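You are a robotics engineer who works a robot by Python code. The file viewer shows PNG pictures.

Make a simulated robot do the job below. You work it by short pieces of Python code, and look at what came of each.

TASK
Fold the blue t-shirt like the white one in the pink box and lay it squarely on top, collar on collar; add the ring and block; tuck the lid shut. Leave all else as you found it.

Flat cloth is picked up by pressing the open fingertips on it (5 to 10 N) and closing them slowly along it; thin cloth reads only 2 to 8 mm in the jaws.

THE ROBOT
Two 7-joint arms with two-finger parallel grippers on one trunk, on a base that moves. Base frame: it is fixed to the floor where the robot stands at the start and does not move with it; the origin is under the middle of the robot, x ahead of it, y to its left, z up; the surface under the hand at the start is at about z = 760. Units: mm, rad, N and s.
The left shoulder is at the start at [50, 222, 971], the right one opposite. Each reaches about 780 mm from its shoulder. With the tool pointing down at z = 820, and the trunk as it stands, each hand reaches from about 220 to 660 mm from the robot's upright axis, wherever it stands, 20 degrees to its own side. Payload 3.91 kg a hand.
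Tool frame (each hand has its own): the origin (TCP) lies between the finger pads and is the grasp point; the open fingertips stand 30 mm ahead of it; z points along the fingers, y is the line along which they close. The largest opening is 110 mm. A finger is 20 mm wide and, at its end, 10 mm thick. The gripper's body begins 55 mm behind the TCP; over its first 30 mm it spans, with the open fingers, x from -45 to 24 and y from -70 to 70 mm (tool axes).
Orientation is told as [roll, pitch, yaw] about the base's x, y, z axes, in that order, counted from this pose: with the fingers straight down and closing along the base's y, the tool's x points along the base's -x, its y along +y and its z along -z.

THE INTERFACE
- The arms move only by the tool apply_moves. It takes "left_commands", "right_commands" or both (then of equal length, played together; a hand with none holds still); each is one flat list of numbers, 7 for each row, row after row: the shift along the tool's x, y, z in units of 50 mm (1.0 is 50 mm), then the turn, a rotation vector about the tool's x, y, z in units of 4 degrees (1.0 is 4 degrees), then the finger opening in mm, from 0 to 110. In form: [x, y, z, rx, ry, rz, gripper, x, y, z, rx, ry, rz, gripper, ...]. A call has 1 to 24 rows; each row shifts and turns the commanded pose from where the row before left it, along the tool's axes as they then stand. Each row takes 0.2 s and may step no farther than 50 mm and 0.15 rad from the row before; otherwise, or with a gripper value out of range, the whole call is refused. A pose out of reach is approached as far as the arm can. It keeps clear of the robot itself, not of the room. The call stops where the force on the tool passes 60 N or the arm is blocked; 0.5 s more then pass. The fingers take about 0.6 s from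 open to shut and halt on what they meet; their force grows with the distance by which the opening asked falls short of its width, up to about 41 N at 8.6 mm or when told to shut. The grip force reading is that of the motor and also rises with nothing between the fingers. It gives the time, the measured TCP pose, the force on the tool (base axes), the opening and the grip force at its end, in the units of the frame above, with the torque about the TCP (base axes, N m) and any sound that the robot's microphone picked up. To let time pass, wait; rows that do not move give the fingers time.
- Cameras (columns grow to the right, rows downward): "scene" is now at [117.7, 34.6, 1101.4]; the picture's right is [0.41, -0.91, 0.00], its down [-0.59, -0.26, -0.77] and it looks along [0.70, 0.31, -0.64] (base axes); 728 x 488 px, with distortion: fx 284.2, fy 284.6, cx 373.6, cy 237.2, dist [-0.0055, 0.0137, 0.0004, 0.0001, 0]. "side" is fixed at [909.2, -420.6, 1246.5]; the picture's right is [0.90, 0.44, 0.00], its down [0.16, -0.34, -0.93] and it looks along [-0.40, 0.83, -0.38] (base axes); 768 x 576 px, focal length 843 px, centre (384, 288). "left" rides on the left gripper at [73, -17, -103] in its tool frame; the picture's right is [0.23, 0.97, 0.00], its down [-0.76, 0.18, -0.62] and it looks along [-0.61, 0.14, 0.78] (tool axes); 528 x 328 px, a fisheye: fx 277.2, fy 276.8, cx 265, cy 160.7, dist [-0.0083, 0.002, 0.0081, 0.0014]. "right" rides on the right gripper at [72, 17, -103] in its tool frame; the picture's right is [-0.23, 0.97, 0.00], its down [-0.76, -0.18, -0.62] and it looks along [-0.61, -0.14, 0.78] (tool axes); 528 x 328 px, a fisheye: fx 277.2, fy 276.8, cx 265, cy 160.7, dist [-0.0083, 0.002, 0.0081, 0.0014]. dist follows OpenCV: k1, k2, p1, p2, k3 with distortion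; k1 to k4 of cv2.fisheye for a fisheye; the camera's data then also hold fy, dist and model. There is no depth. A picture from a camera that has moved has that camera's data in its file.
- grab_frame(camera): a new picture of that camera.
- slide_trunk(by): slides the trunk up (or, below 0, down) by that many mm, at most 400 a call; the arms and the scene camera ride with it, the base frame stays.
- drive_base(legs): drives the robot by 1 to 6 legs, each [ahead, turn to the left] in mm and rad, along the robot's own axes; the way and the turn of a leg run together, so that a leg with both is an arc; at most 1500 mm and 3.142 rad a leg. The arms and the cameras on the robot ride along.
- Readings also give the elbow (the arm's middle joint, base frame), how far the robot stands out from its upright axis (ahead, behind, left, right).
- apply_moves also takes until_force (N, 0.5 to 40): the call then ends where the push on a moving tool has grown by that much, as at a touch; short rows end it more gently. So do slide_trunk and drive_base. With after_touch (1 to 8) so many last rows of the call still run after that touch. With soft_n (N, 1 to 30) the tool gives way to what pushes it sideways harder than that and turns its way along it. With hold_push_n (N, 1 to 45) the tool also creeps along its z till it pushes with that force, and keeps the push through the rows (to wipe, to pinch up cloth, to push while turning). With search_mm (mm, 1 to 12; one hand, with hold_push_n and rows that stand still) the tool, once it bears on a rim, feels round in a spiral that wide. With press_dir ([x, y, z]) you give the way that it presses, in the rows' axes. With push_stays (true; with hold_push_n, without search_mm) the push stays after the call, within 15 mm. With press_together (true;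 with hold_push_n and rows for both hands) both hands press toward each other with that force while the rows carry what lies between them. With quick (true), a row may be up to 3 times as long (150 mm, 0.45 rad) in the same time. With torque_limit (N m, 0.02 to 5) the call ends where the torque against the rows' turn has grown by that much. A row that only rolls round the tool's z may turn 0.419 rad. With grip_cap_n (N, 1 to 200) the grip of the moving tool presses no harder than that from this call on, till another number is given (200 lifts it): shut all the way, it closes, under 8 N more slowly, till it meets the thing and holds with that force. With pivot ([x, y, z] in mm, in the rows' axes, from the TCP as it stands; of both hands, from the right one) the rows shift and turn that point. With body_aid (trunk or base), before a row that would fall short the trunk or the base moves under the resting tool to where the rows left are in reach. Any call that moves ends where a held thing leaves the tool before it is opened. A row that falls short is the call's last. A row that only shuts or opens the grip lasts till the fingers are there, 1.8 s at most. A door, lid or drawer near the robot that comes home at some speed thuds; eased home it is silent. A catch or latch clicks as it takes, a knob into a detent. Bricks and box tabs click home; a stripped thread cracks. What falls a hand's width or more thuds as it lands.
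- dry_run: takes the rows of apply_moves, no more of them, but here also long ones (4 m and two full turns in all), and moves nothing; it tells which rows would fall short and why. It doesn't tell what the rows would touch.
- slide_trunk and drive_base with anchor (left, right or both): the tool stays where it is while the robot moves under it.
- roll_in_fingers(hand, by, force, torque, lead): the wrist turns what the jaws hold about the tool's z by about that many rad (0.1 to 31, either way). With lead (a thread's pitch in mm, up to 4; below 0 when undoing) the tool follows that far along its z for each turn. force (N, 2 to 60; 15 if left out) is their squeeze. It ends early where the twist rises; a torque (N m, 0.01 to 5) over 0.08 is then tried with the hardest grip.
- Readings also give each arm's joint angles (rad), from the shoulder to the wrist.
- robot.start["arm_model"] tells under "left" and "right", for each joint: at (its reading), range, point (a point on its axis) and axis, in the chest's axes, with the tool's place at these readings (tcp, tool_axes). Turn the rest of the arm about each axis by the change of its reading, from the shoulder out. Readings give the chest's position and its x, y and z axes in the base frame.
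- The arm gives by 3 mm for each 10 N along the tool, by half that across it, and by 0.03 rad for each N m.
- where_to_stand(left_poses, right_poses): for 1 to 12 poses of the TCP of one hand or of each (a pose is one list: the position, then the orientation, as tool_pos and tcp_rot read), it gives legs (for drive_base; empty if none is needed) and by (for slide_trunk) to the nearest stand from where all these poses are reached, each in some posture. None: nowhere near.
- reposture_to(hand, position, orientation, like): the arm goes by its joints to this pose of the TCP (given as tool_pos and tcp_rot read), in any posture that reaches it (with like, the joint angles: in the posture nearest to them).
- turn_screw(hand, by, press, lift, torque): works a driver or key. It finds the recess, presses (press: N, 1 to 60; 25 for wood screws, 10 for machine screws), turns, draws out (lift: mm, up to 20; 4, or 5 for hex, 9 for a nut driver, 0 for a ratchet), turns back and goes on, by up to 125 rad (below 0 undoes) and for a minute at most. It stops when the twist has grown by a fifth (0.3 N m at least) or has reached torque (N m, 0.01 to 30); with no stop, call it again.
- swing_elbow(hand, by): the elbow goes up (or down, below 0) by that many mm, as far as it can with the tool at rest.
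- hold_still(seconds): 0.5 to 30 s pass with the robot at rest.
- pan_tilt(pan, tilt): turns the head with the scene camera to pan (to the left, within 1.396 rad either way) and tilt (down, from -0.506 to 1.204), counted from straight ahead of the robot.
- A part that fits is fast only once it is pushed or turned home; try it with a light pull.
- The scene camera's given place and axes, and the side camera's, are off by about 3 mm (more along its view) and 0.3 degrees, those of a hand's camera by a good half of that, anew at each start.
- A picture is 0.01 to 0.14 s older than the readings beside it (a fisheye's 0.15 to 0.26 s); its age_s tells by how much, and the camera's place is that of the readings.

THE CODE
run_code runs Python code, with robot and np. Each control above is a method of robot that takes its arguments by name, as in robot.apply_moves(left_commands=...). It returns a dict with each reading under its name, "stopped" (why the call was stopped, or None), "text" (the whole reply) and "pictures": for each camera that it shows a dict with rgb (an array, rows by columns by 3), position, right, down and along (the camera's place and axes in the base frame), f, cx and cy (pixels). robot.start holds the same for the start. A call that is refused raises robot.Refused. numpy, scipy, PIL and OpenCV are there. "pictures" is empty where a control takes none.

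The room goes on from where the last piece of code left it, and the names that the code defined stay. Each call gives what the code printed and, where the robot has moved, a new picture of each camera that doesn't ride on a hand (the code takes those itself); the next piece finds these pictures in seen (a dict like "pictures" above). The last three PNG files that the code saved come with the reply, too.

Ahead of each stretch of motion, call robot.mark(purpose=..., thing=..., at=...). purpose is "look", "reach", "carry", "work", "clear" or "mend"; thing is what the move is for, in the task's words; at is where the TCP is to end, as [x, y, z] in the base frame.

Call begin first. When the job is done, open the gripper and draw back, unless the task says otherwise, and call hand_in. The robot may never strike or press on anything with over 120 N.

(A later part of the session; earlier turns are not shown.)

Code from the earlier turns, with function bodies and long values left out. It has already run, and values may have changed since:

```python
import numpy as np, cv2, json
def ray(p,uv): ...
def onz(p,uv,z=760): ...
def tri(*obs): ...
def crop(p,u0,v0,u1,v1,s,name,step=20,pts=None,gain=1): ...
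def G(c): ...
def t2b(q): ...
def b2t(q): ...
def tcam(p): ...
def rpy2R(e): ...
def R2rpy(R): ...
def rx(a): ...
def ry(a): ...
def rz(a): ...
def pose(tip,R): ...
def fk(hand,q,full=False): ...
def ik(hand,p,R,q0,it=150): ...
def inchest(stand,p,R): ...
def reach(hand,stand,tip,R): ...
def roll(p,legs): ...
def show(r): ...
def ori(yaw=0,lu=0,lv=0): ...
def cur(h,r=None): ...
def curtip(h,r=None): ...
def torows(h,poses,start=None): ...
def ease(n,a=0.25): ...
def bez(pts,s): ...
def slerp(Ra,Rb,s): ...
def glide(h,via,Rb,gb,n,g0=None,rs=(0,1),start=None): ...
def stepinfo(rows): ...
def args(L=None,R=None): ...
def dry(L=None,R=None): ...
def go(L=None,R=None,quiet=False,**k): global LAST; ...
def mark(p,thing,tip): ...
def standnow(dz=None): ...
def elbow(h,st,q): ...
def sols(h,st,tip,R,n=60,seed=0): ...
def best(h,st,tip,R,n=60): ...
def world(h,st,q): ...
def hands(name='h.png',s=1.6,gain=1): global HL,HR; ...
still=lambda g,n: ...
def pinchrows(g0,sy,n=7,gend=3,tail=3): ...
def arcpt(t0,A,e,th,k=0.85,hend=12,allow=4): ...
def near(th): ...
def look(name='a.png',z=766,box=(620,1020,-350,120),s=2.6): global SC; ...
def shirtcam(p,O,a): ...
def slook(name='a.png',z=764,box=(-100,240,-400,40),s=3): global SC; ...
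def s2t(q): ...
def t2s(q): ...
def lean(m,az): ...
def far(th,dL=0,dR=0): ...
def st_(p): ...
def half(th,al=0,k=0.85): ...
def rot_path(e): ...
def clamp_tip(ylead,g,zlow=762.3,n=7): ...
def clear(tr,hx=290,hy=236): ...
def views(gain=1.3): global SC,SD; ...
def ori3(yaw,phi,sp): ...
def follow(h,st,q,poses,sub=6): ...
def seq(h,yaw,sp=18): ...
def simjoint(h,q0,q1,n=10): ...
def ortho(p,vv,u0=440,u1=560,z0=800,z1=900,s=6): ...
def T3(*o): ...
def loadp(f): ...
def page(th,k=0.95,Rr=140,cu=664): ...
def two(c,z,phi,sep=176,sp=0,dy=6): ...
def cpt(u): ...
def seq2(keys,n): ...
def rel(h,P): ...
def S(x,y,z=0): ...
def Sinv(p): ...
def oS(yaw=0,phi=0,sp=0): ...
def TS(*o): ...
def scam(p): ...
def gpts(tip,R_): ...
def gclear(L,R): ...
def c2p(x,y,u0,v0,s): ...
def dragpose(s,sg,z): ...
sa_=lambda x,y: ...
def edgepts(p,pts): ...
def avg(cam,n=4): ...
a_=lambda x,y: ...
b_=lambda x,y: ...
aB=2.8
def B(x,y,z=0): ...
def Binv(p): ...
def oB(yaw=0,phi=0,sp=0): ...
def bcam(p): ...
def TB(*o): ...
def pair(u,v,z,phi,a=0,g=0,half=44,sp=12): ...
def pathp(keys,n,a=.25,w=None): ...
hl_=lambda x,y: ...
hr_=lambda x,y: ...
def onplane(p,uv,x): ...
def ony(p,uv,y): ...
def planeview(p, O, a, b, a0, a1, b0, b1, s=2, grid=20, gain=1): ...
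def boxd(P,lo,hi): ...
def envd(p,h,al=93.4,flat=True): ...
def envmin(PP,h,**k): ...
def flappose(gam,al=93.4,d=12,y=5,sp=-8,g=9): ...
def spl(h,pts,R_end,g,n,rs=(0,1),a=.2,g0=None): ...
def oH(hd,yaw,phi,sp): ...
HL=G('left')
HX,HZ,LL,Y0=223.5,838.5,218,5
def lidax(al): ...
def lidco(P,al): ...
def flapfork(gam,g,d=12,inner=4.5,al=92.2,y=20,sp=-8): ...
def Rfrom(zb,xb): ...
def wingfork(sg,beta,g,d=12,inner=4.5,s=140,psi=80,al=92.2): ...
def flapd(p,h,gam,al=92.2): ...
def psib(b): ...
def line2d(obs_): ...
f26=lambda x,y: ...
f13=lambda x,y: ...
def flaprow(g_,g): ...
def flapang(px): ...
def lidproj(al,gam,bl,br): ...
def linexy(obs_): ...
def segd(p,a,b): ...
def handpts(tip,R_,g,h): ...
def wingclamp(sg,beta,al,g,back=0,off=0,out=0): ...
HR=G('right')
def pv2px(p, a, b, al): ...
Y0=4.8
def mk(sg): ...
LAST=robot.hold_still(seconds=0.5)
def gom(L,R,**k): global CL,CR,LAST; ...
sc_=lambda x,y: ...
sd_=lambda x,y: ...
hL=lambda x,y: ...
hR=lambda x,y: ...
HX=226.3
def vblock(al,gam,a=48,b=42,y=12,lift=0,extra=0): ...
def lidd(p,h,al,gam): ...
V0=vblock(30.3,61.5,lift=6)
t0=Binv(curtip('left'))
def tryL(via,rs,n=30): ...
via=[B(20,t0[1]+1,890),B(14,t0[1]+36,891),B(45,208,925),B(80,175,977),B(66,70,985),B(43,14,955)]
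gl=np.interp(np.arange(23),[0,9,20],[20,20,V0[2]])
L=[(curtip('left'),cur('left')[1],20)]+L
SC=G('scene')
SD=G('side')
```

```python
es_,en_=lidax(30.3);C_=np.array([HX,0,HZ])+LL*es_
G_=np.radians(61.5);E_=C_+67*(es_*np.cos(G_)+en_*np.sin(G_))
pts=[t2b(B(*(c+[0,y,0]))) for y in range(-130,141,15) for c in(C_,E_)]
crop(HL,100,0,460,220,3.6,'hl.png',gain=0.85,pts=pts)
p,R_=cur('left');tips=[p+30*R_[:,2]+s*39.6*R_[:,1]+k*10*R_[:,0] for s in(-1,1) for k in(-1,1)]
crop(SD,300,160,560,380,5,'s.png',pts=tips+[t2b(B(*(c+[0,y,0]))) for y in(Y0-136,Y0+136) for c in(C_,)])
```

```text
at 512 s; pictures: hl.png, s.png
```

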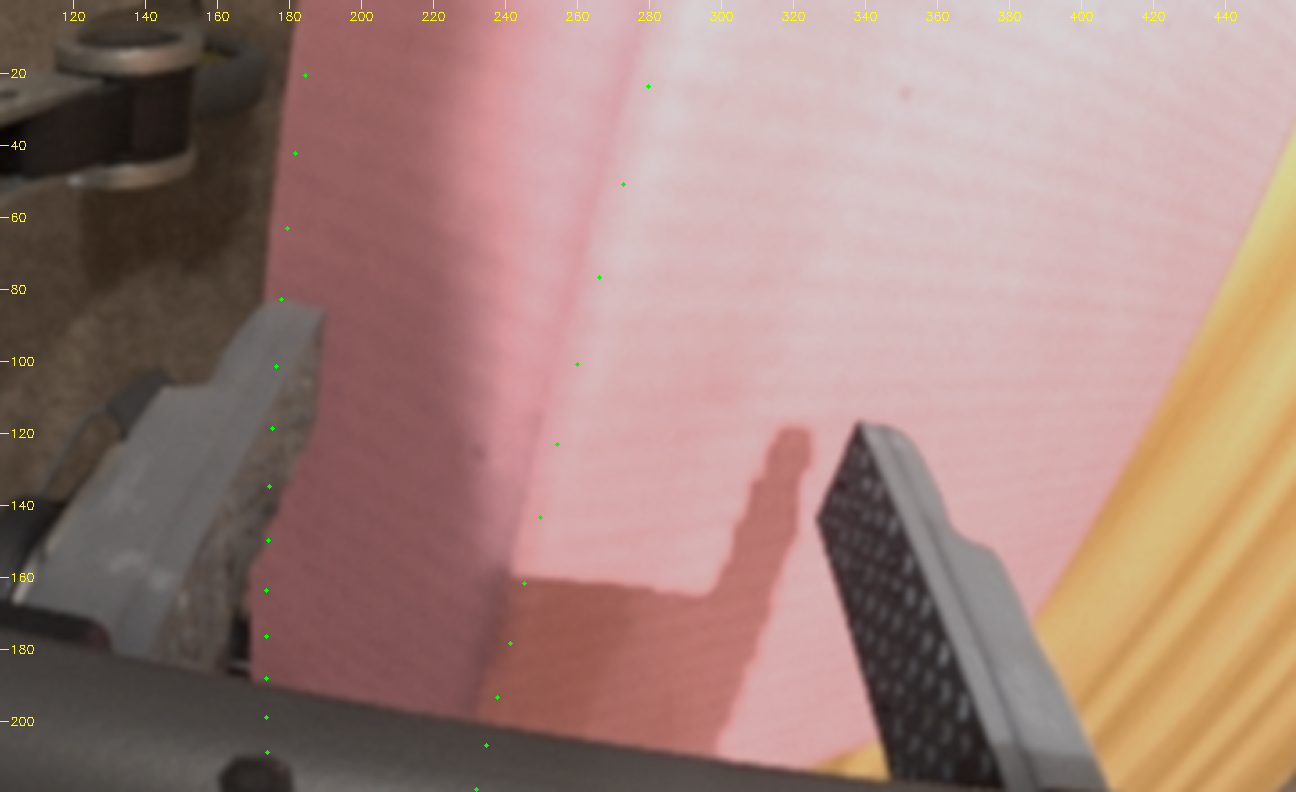

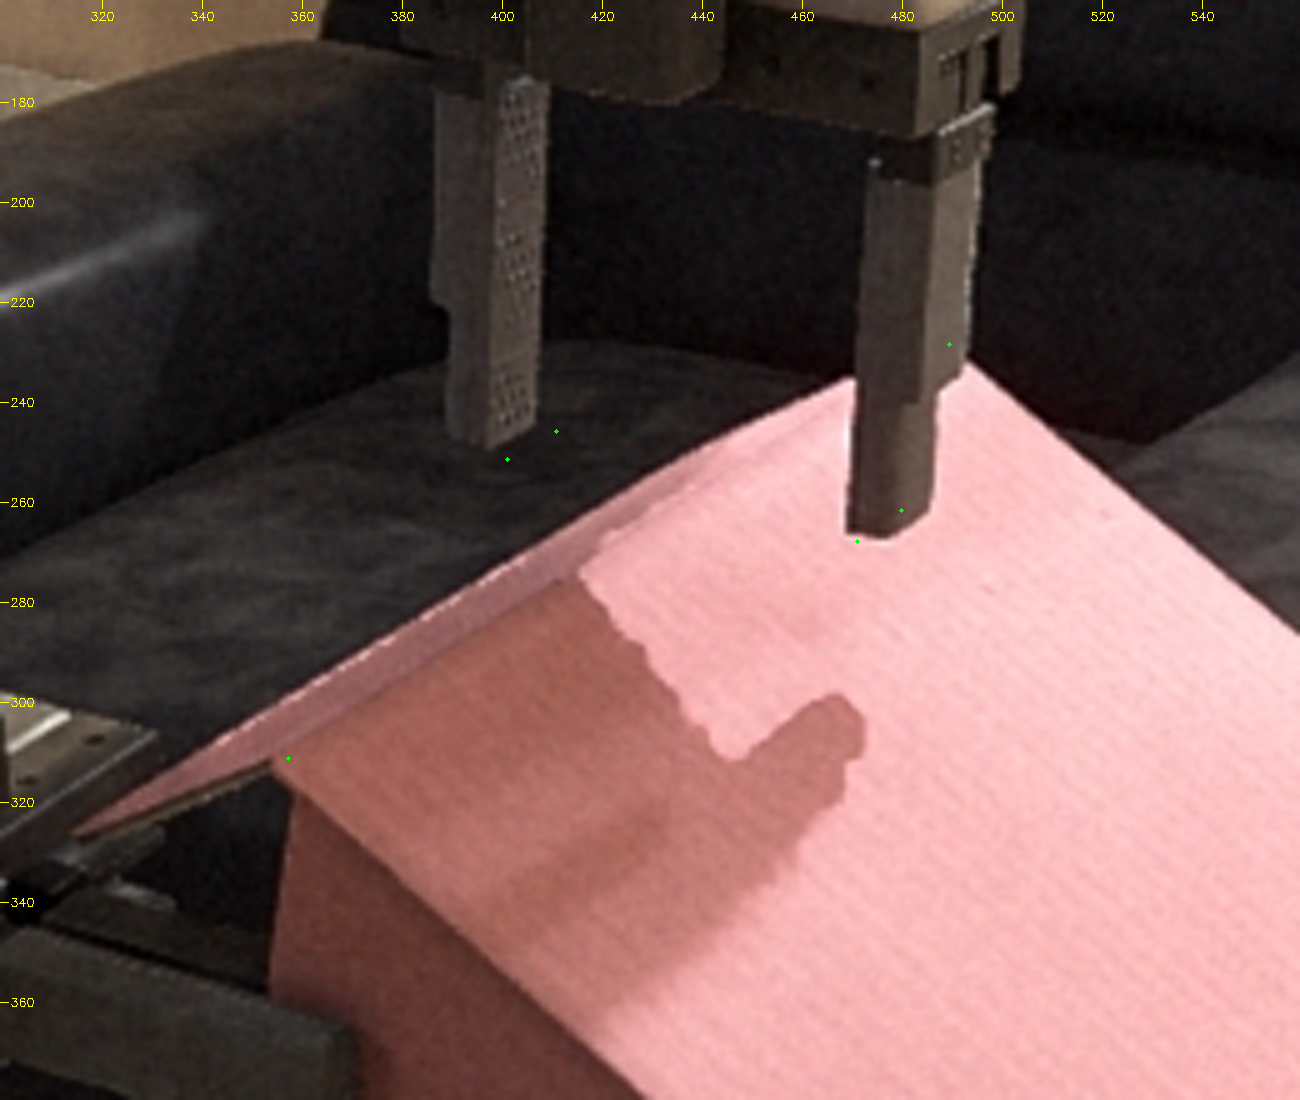

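```python
HX=225.6
V1=vblock(30.2,63)
L=glide('left',[V1[0]],V1[1],V1[2],5,g0=V1[2])
mark('work','lid',vblock(0,95)[0])
go(L,None)
t1=Binv(curtip('right'));Rr=cur('right')[1]
R=[(curtip('right'),Rr,20)]+spl('right',[B(22,t1[1]-1,890),B(12,t1[1]-30,891),B(10,-205,893)],Rr,20,9,a=.25)
print([round(lidd(p,'right',30.3,63)) for p in R]);dry(None,R)
mark('clear','lid',R[-1][0])
go(None,R,grip_cap_n=200)
hands('h0.png',1.3,1.0);SC=G('scene');SD=G('side');crop(SD,220,120,700,576,2.3,'s.png',gain=1.1)
```

```text
t 513.3 stopped None
left tip [555.9 407.  925.7] z [-0.02, -0.0, -1.0] y [1.0, 0.05, -0.02] F [-0.2  1.4  1. ] gap 79.2 gf 0.0 elb [ 484.   671.9 1233. ]
right tip [578.8 268.3 889.9] z [1.0, 0.01, 0.01] y [-0.01, 1.0, 0.06] F [-1.1  0.7  0.8] gap 2.2 gf 18.0 elb [ 384.3   13.6 1025. ]
stand [155.5 411.1] 4.13 chest z 1201.2
[3, 3, 4, 8, 11, 9, 20, 36, 48, 52]
{'right_commands': (np.float64(18.9), np.float64(0.0))}
every row is in reach
t 515.9 stopped None
left tip [556.1 407.3 925.6] z [-0.02, -0.0, -1.0] y [1.0, 0.05, -0.02] F [-1.6  1.9  0. ] gap 79.2 gf 0.1 elb [ 483.8  672.9 1233. ]
right tip [536.  189.5 892.5] z [1.0, 0.01, 0.02] y [-0.01, 1.0, 0.06] F [ 0.1  0.7 -2.1] gap 20.2 gf 0.1 elb [ 336.5  -45.2 1059. ]
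stand [155.5 411.1] 4.13 chest z 1200.7
at 516 s; pictures: scene, side, h0.png, s.png
```

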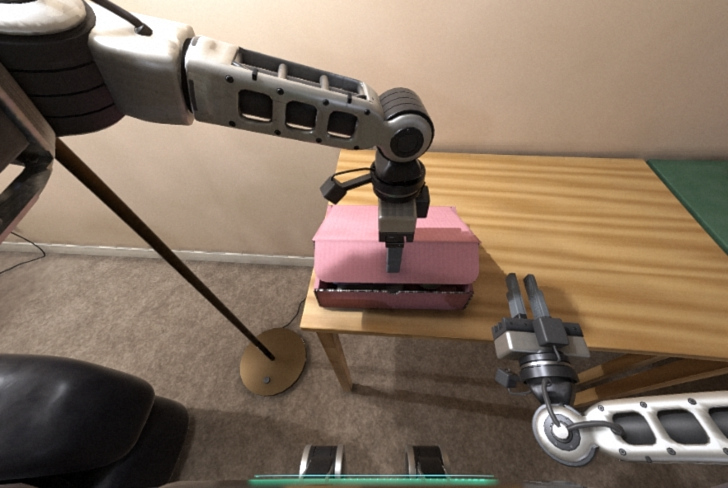

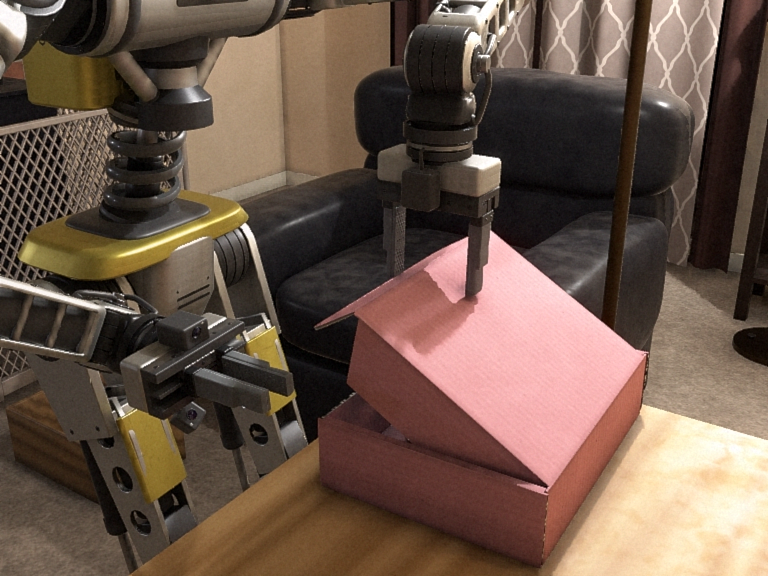

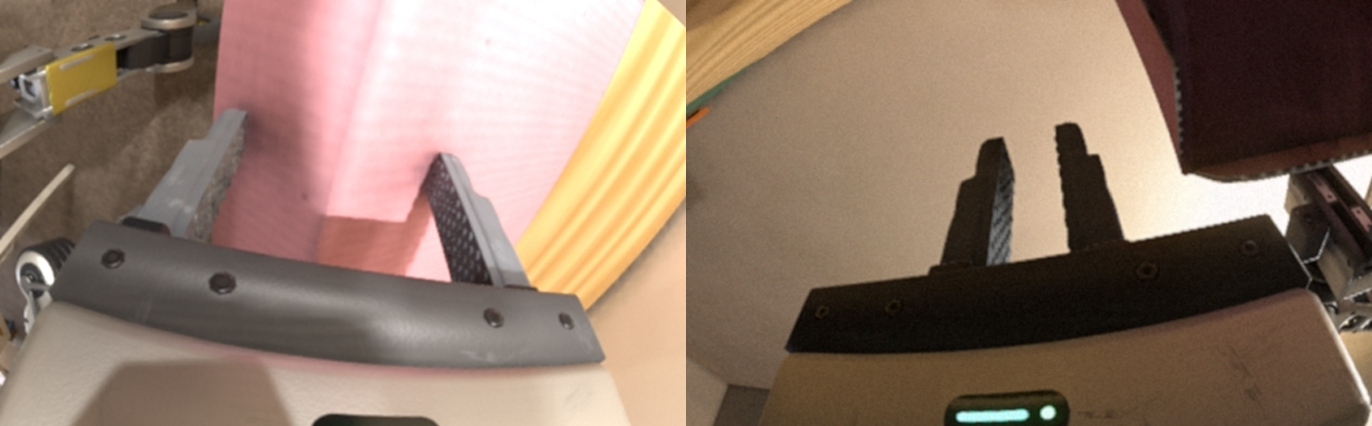

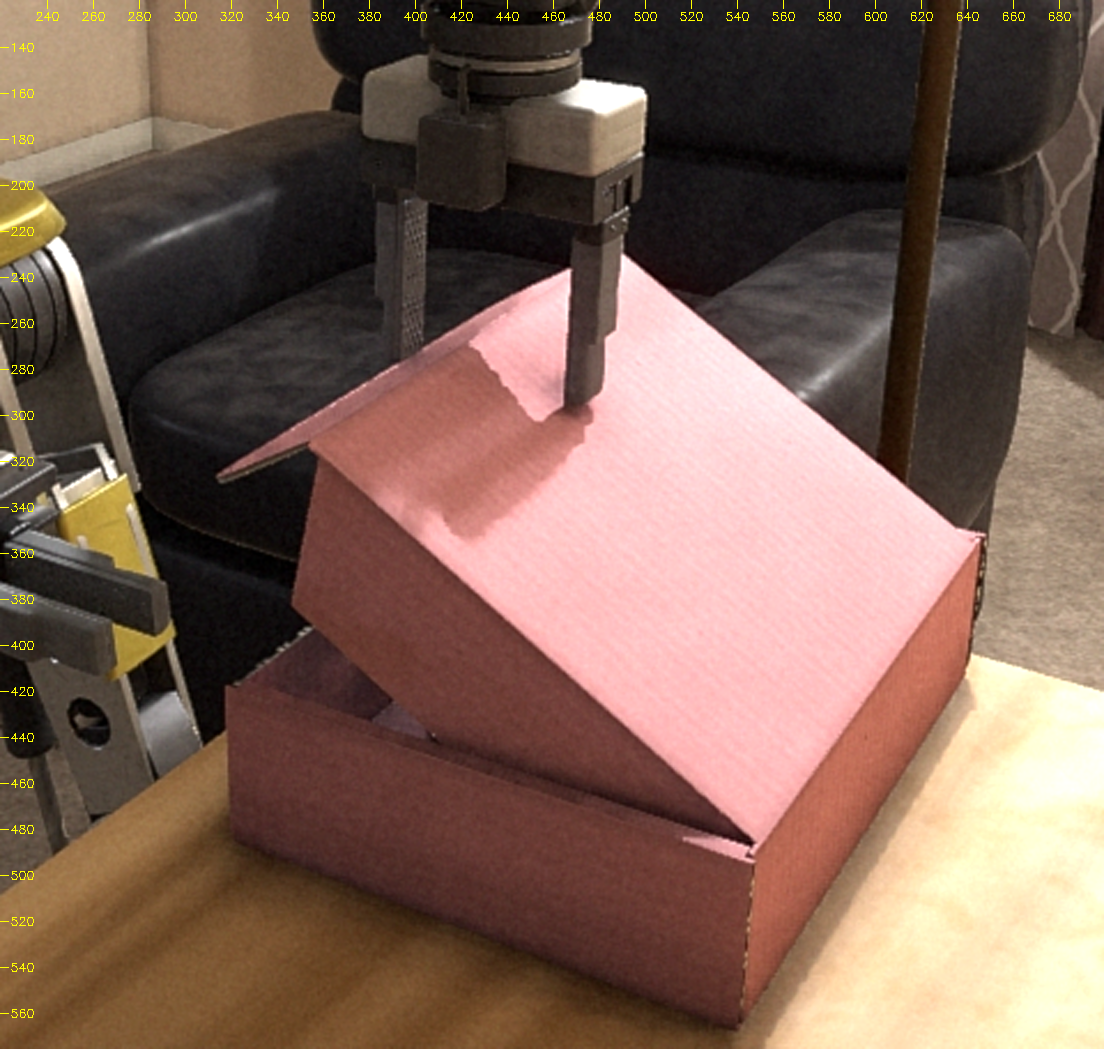

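```python
gg=np.linspace(63,108,200);gap=np.array([vblock(30,x)[2] for x in gg])
gams=np.interp(-np.linspace(gap[0],gap[-1],8)[1:],-gap,gg);print(np.round(gams,1))
L=[vblock(30.2-2.2*(x-63)/45,x) for x in gams];L.append(L[-1])
dry(L,None)
mark('work','lid',vblock(14,108)[0])
go(L,None)
hands('h0.png',1.3,1.0);SC=G('scene');SD=G('side');crop(SD,220,120,700,576,2.3,'s.png',gain=1.1)
```

```text
[ 71.   78.2  84.8  91.1  97.  102.6 108. ]
{'left_commands': (np.float64(3.5), np.float64(0.071))}
every row is in reach
t 517.6 stopped None
left tip [565.5 407.4 910.8] z [0.35, 0.02, -0.94] y [0.93, 0.05, 0.35] F [-2.2 -0.2  2.5] gap 55.6 gf 0.5 elb [ 482.1  657.5 1253. ]
right tip [536.1 189.5 892.7] z [1.0, 0.01, 0.02] y [-0.01, 1.0, 0.06] F [ 0.2  0.8 -1.4] gap 20.2 gf 0.1 elb [ 336.5  -45.2 1059. ]
stand [155.5 411.1] 4.13 chest z 1200.0
at 518 s; pictures: scene, side, h0.png, s.png
```

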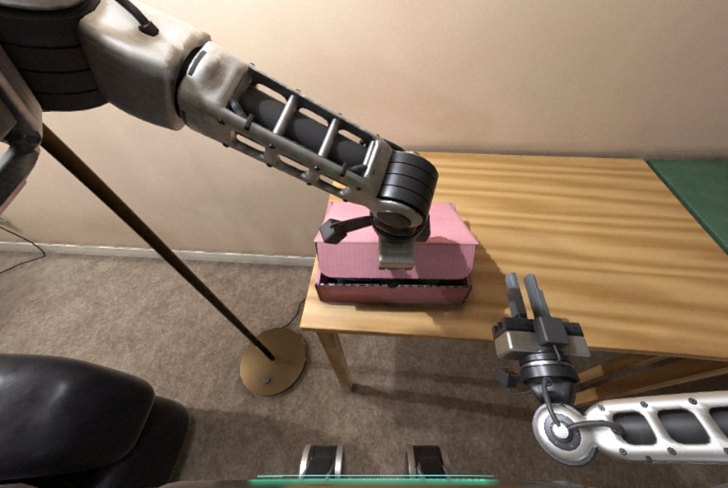

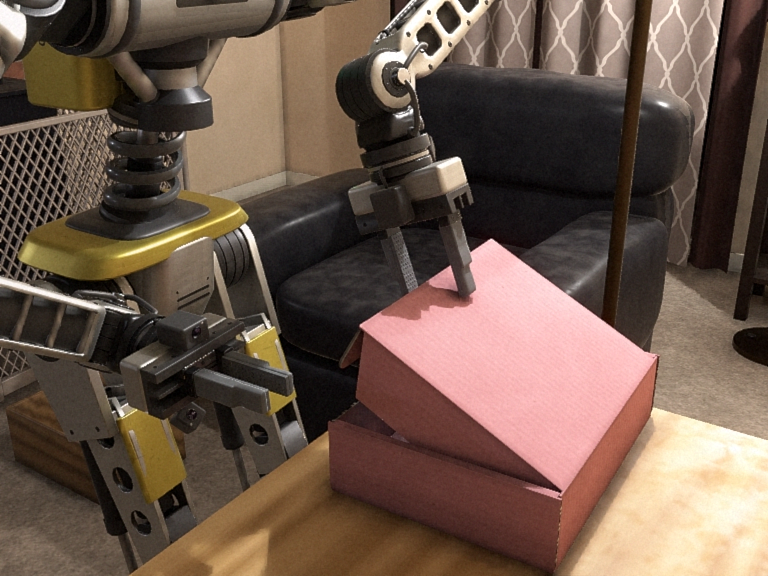

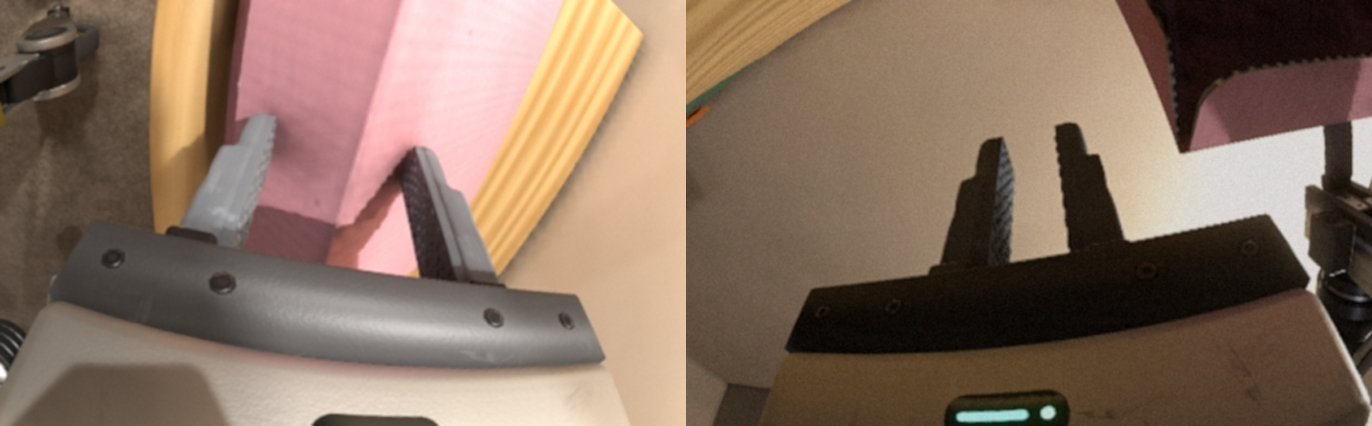

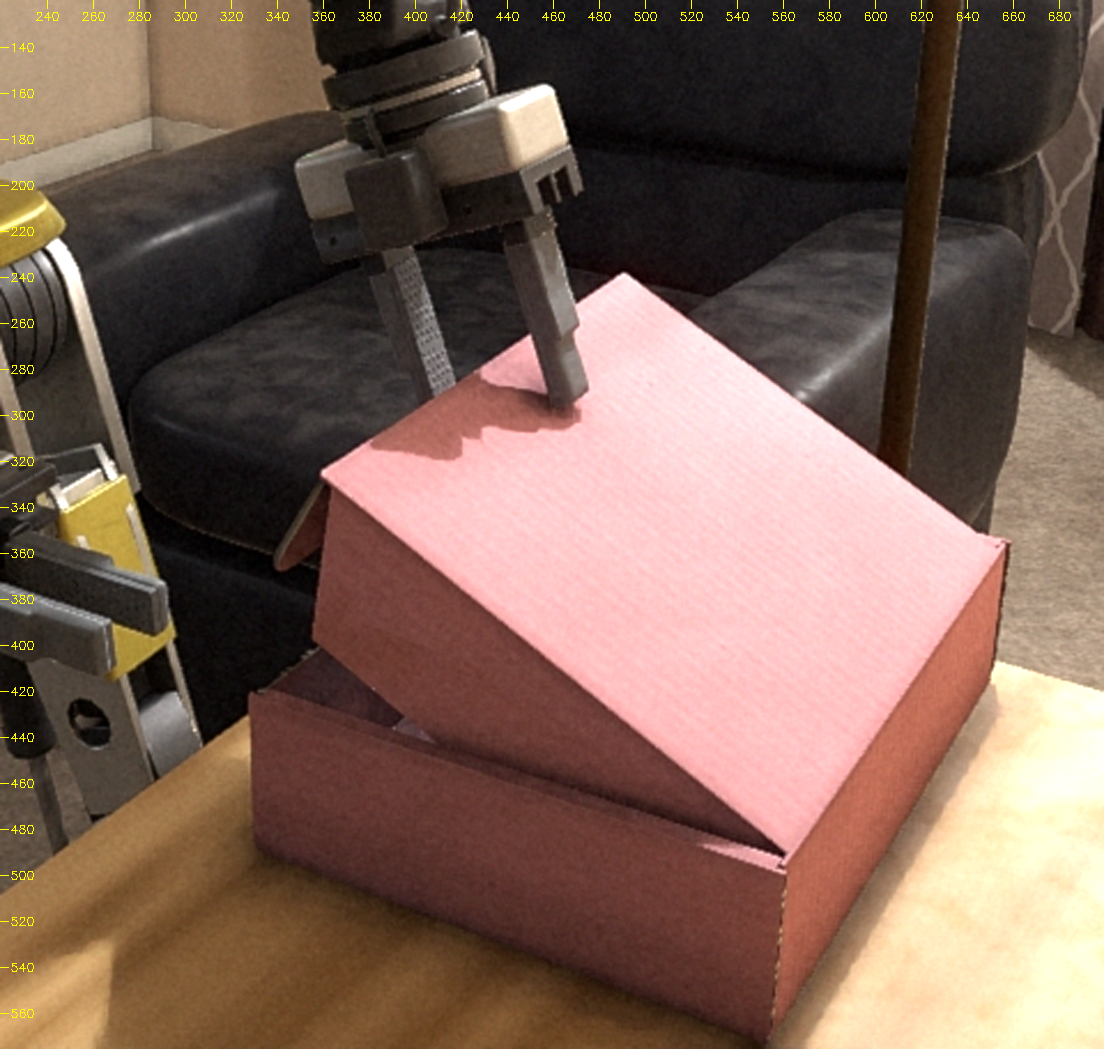

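```python
crop(SC,290,185,560,345,5,'c.png',gain=1.15)
crop(SD,170,300,430,520,5,'s.png',gain=1.5)
crop(SD,460,210,700,576,3,'s2.png',gain=1.1)
```

```text
at 518 s; pictures: c.png, s.png, s2.png
```

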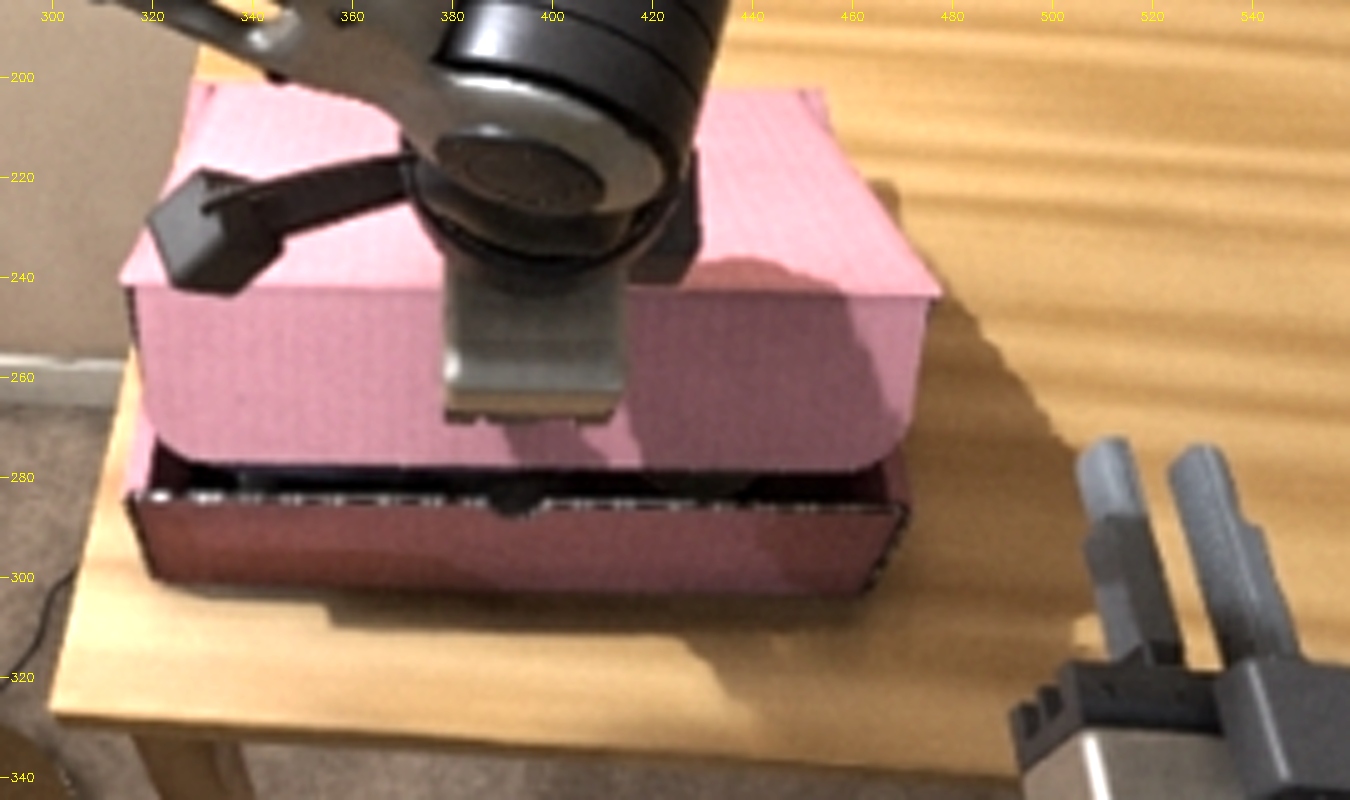

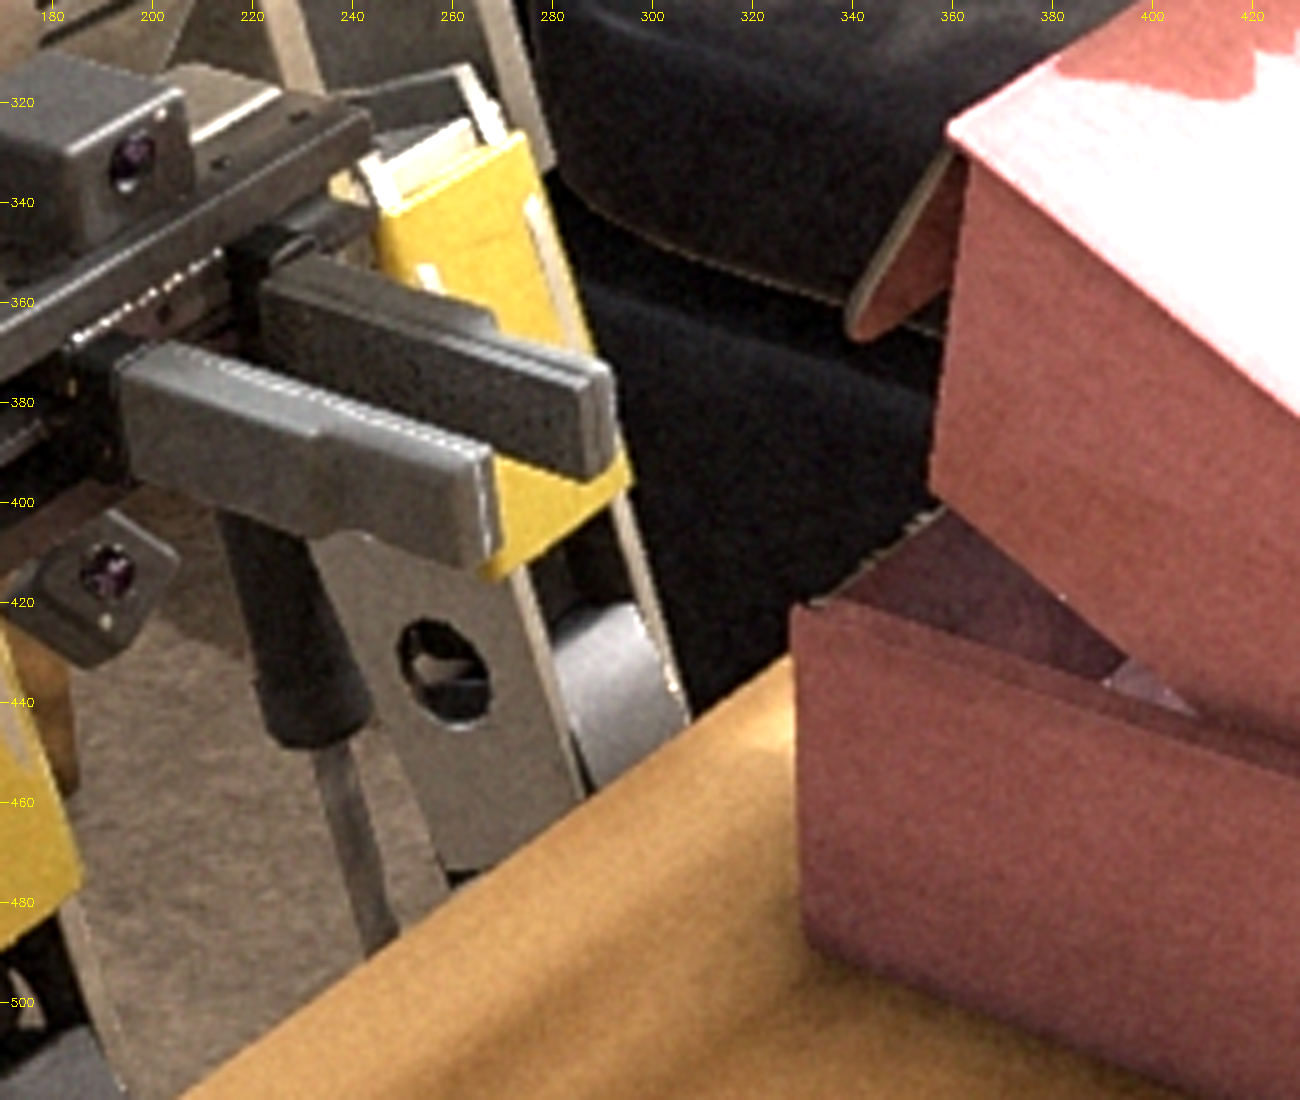

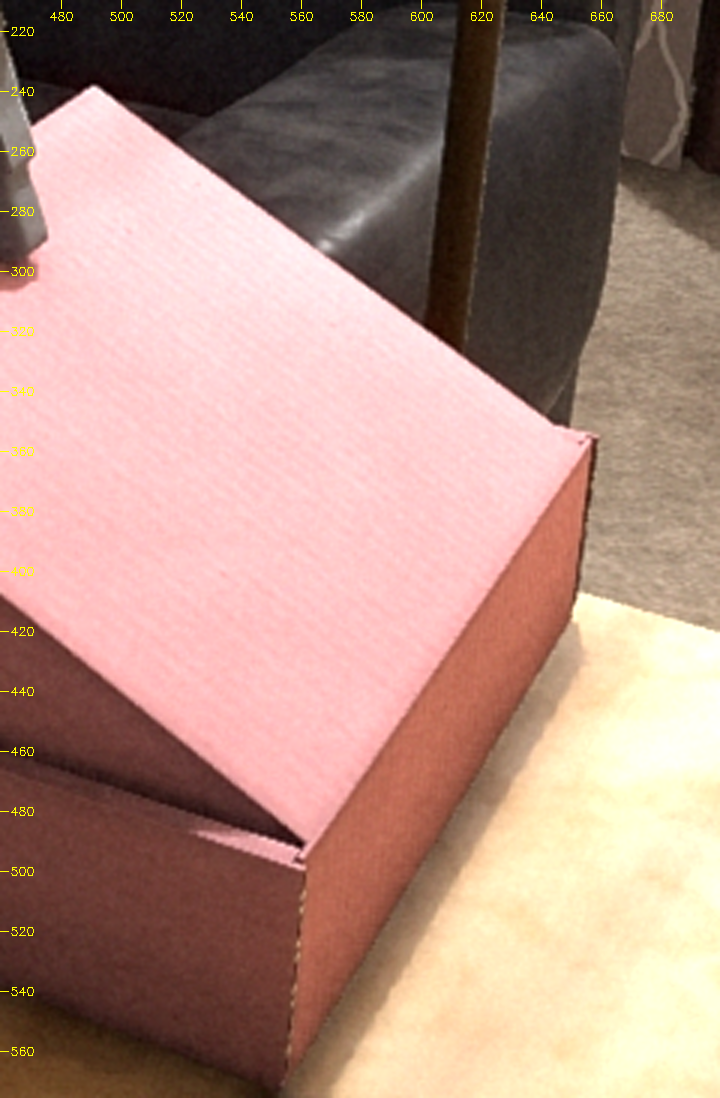

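```python
sc_=lambda x,y:(SC,c2p(x,y,290,185,5)); s1_=lambda x,y:(SD,c2p(x,y,170,300,5)); s2_=lambda x,y:(SD,c2p(x,y,460,210,3))
print('FR',TB(sc_(912,511),s1_(792,608)));print('BR',TB(sc_(822,90),s2_(305,868)));print('BL',TB(sc_(193,86),s2_(597,437)))
print('creaseR',TB(sc_(942,295),s1_(948,128)));print('creaseL',TB(sc_(120,281),s2_(94,86)))
print('flap corner R',TB(sc_(890,458),s1_(850,335)))
print('FL',Binv(b2t(onz(SC,[c2p(124,498,290,185,5)],838)[0])),'FR',Binv(b2t(onz(SC,[c2p(912,511,290,185,5)],838)[0])))
p,R_=cur('right');g=LAST['right_finger_gap']
for s in(1,-1):print('finger top inner corner true',Binv(b2t(p+30*R_[:,2]+s*g/2*R_[:,1]-10*R_[:,0])))
print('seen L',TB(sc_(1127,440),s1_(588,378)),'seen R',TB(sc_(1186,448),s1_(491,446)))
hR=lambda x,y:(HR,c2p(x-686.4,y,0,0,1.3))
print('creaseR w hand',TB(hR(1181,153),sc_(942,295),s1_(948,128)))
print(Binv(curtip('left')),np.round(b2t(cur('left')[1][:,2]*100)))
```

```text
FR (array([  16.3, -144.9,  838.3]), [2.8, 2.8])
BR (array([ 240.7, -144.7,  838. ]), [1.3, 1.3])
BL (array([238.3, 153.5, 836.9]), [1.2, 1.2])
creaseR (array([  43. , -132.5,  937.5]), [2.0, 2.0])
creaseL (array([ 41.9, 140.9, 938.7]), [1.9, 1.9])
flap corner R (array([  13.2, -122.9,  884. ]), [1.0, 1.0])
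FL [ 18.2 153.5 838. ] FR [  18.9 -143.3  838. ]
finger top inner corner true [   9.8 -195.3  903.3]
finger top inner corner true [   9.  -215.5  902. ]
seen L (array([   8.7, -194.8,  906.3]), [0.7, 0.7]) seen R (array([   6.8, -216.5,  903. ]), [2.2, 2.2])
creaseR w hand (array([  43.4, -132.2,  936.5]), [1.4, 1.8, 2.5])
[ 49.6  11.5 910.8] [ 35.   2. -94.]
at 518 s; pictures: none, as the robot has not moved
```

```python
HX=237.8;Y0=4.5;YC={1:Y0+136.5,-1:Y0-136.5};DX=14.5
Rs=oH(aB+15,0,85,0);ts=B(41,-156,854)
R=spl('right',[B(22,-185,866),ts],Rs,20,8,a=.3)
dry(None,R);print([round(lidd(p,'right',27,88)) for p in R])
P=handpts(*R[-1],'right');print('cam/table',P[P[:,0]>-60][:,2].min(),P[:,2].min())
mark('reach','pink box',B(41,-156,848))
go(None,R)
dn=cur('right')[1].T@np.array([0,0,-1.]);print(np.round(dn,2))
HR=G('right');SD=G('side');SC=G('scene');crop(SD,170,300,430,520,4.5,'s.png',gain=1.5);crop(SC,420,240,540,340,9,'c.png',gain=1.2);crop(HR,100,0,460,260,3,'hr.png',gain=1.8)
```

```text
{'right_commands': (np.float64(11.6), np.float64(0.058))}
every row is in reach
[56, 52, 46, 38, 27, 15, 8, 6]
cam/table 837.4995653793491 758.4009835774008
t 519.6 stopped None
left tip [566.  407.4 910.7] z [0.36, 0.02, -0.93] y [0.93, 0.05, 0.36] F [-3.2 -0.5  3.3] gap 55.6 gf 0.3 elb [ 482.1  657.5 1253. ]
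right tip [565.2 239.3 854.2] z [0.95, 0.3, -0.09] y [-0.3, 0.95, 0.0] F [-0.3 -0.6 -1.4] gap 20.2 gf 0.1 elb [ 356.   -40.2 1069. ]
stand [155.5 411.1] 4.13 chest z 1200.2
[ 1.  -0.   0.1]
at 520 s; pictures: scene, side, s.png, c.png, hr.png
```

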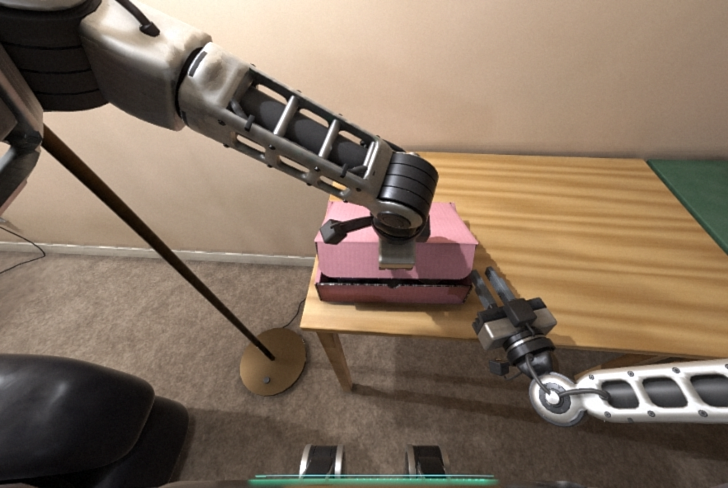

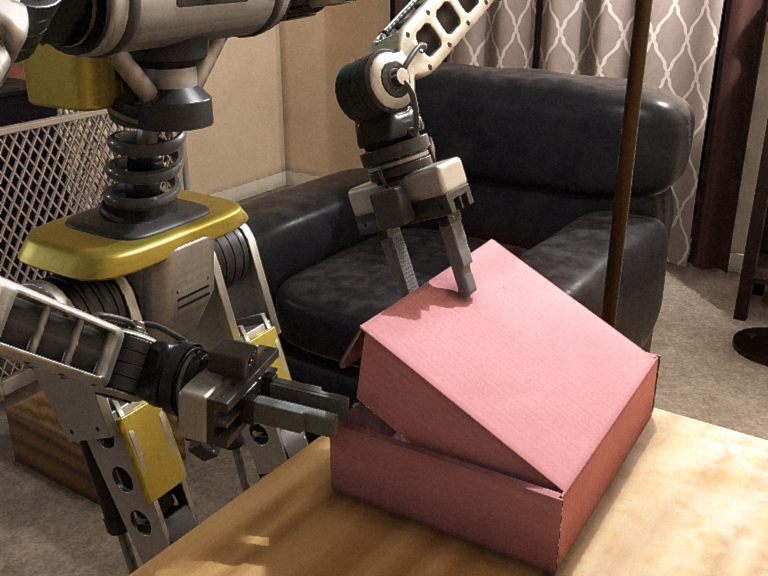

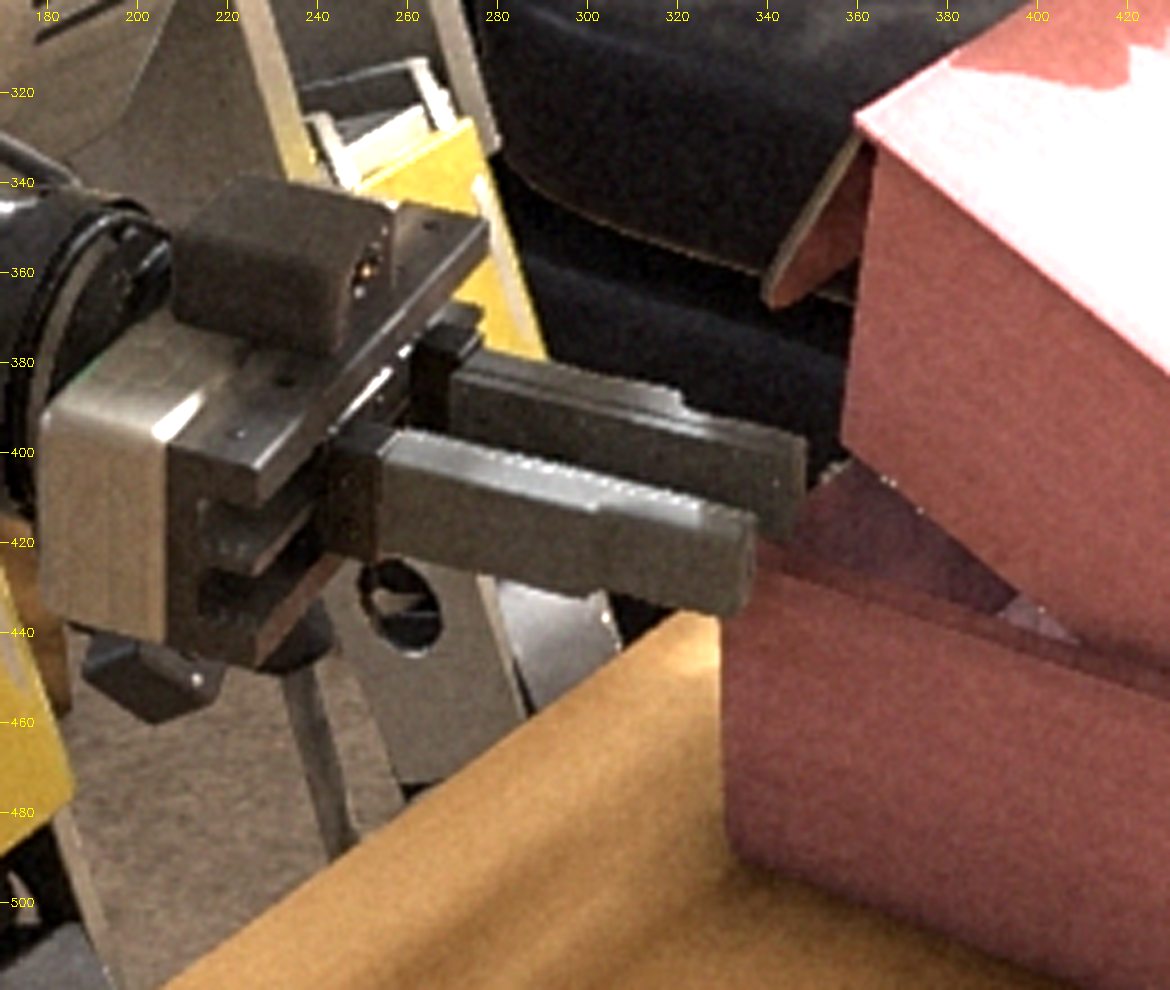

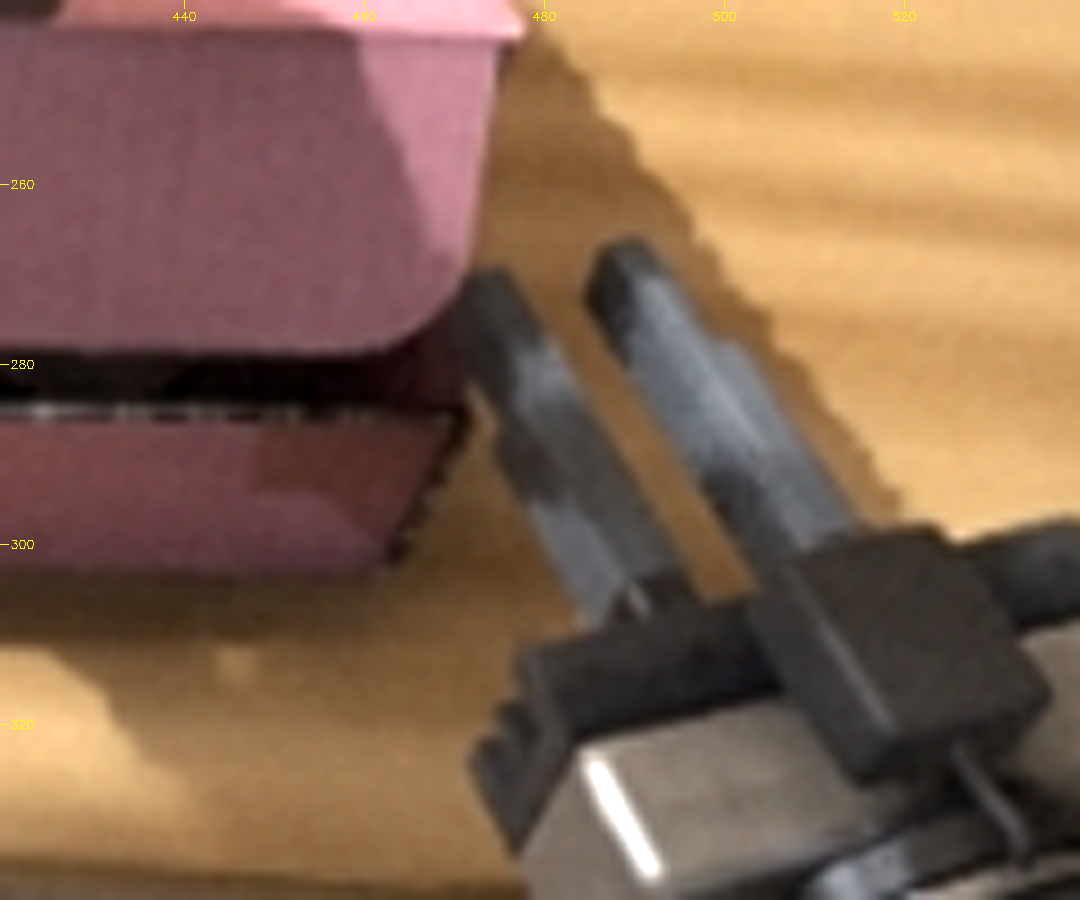

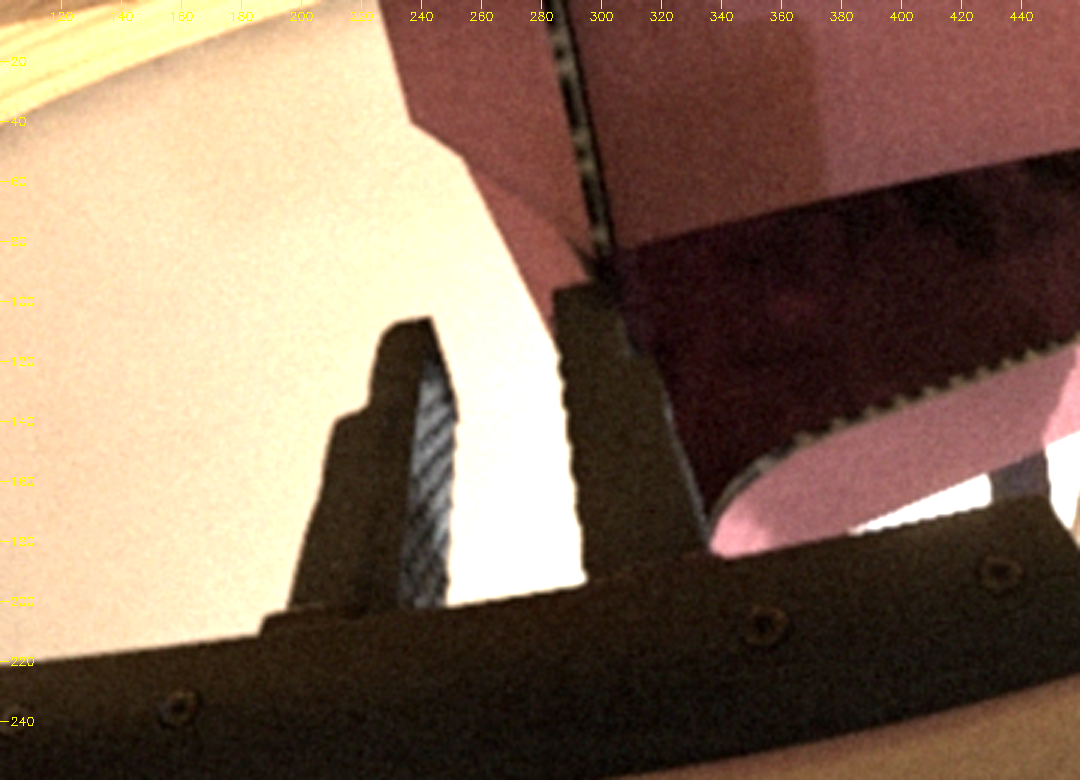

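```python
R=[(B(41.5,-155,z),Rs,20) for z in(851,849,848,847.5,847.5,847.5,847.5)]
mark('work','pink box',B(41.5,-155,847.5))
go(None,R,hold_push_n=8,press_dir=[float(x) for x in dn],push_stays=True)
print(LAST['text'][:300])
SD=G('side');crop(SD,170,300,430,520,4.5,'s.png',gain=1.5)
```

```text
t 521.2 stopped None
left tip [565.1 407.4 910.8] z [0.36, 0.02, -0.93] y [0.93, 0.05, 0.36] F [-3.4 -0.4  2. ] gap 55.8 gf 1.0 elb [ 482.1  657.5 1253. ]
right tip [566.7 240.5 843.8] z [0.95, 0.3, -0.06] y [-0.3, 0.95, 0.01] F [-1.5 -3.2  7.3] gap 20.1 gf 0.0 elb [ 357.9  -32.8 1058. ]
stand [155.5 411.1] 4.13 chest z 1200.2
time_s: 521.2
left_tool_pos: [609.0, 319.4, 938.8]
left_tcp_rot: [0.365, 0.0, -1.672]
left_wrist_force: [-3.4, 0.1, 2.0]
left_mean force: [-3.31, 0.07, 3.34]
left_wrist_torque: [-0.04, -0.03, 0.06]
left_finger_gap: 55.8
left_grasp_force: 1.0
left_joint angles: [1.78, 0.065, -2.054, 1.843, 1.265, -1.
at 521 s; pictures: scene, side, s.png
```

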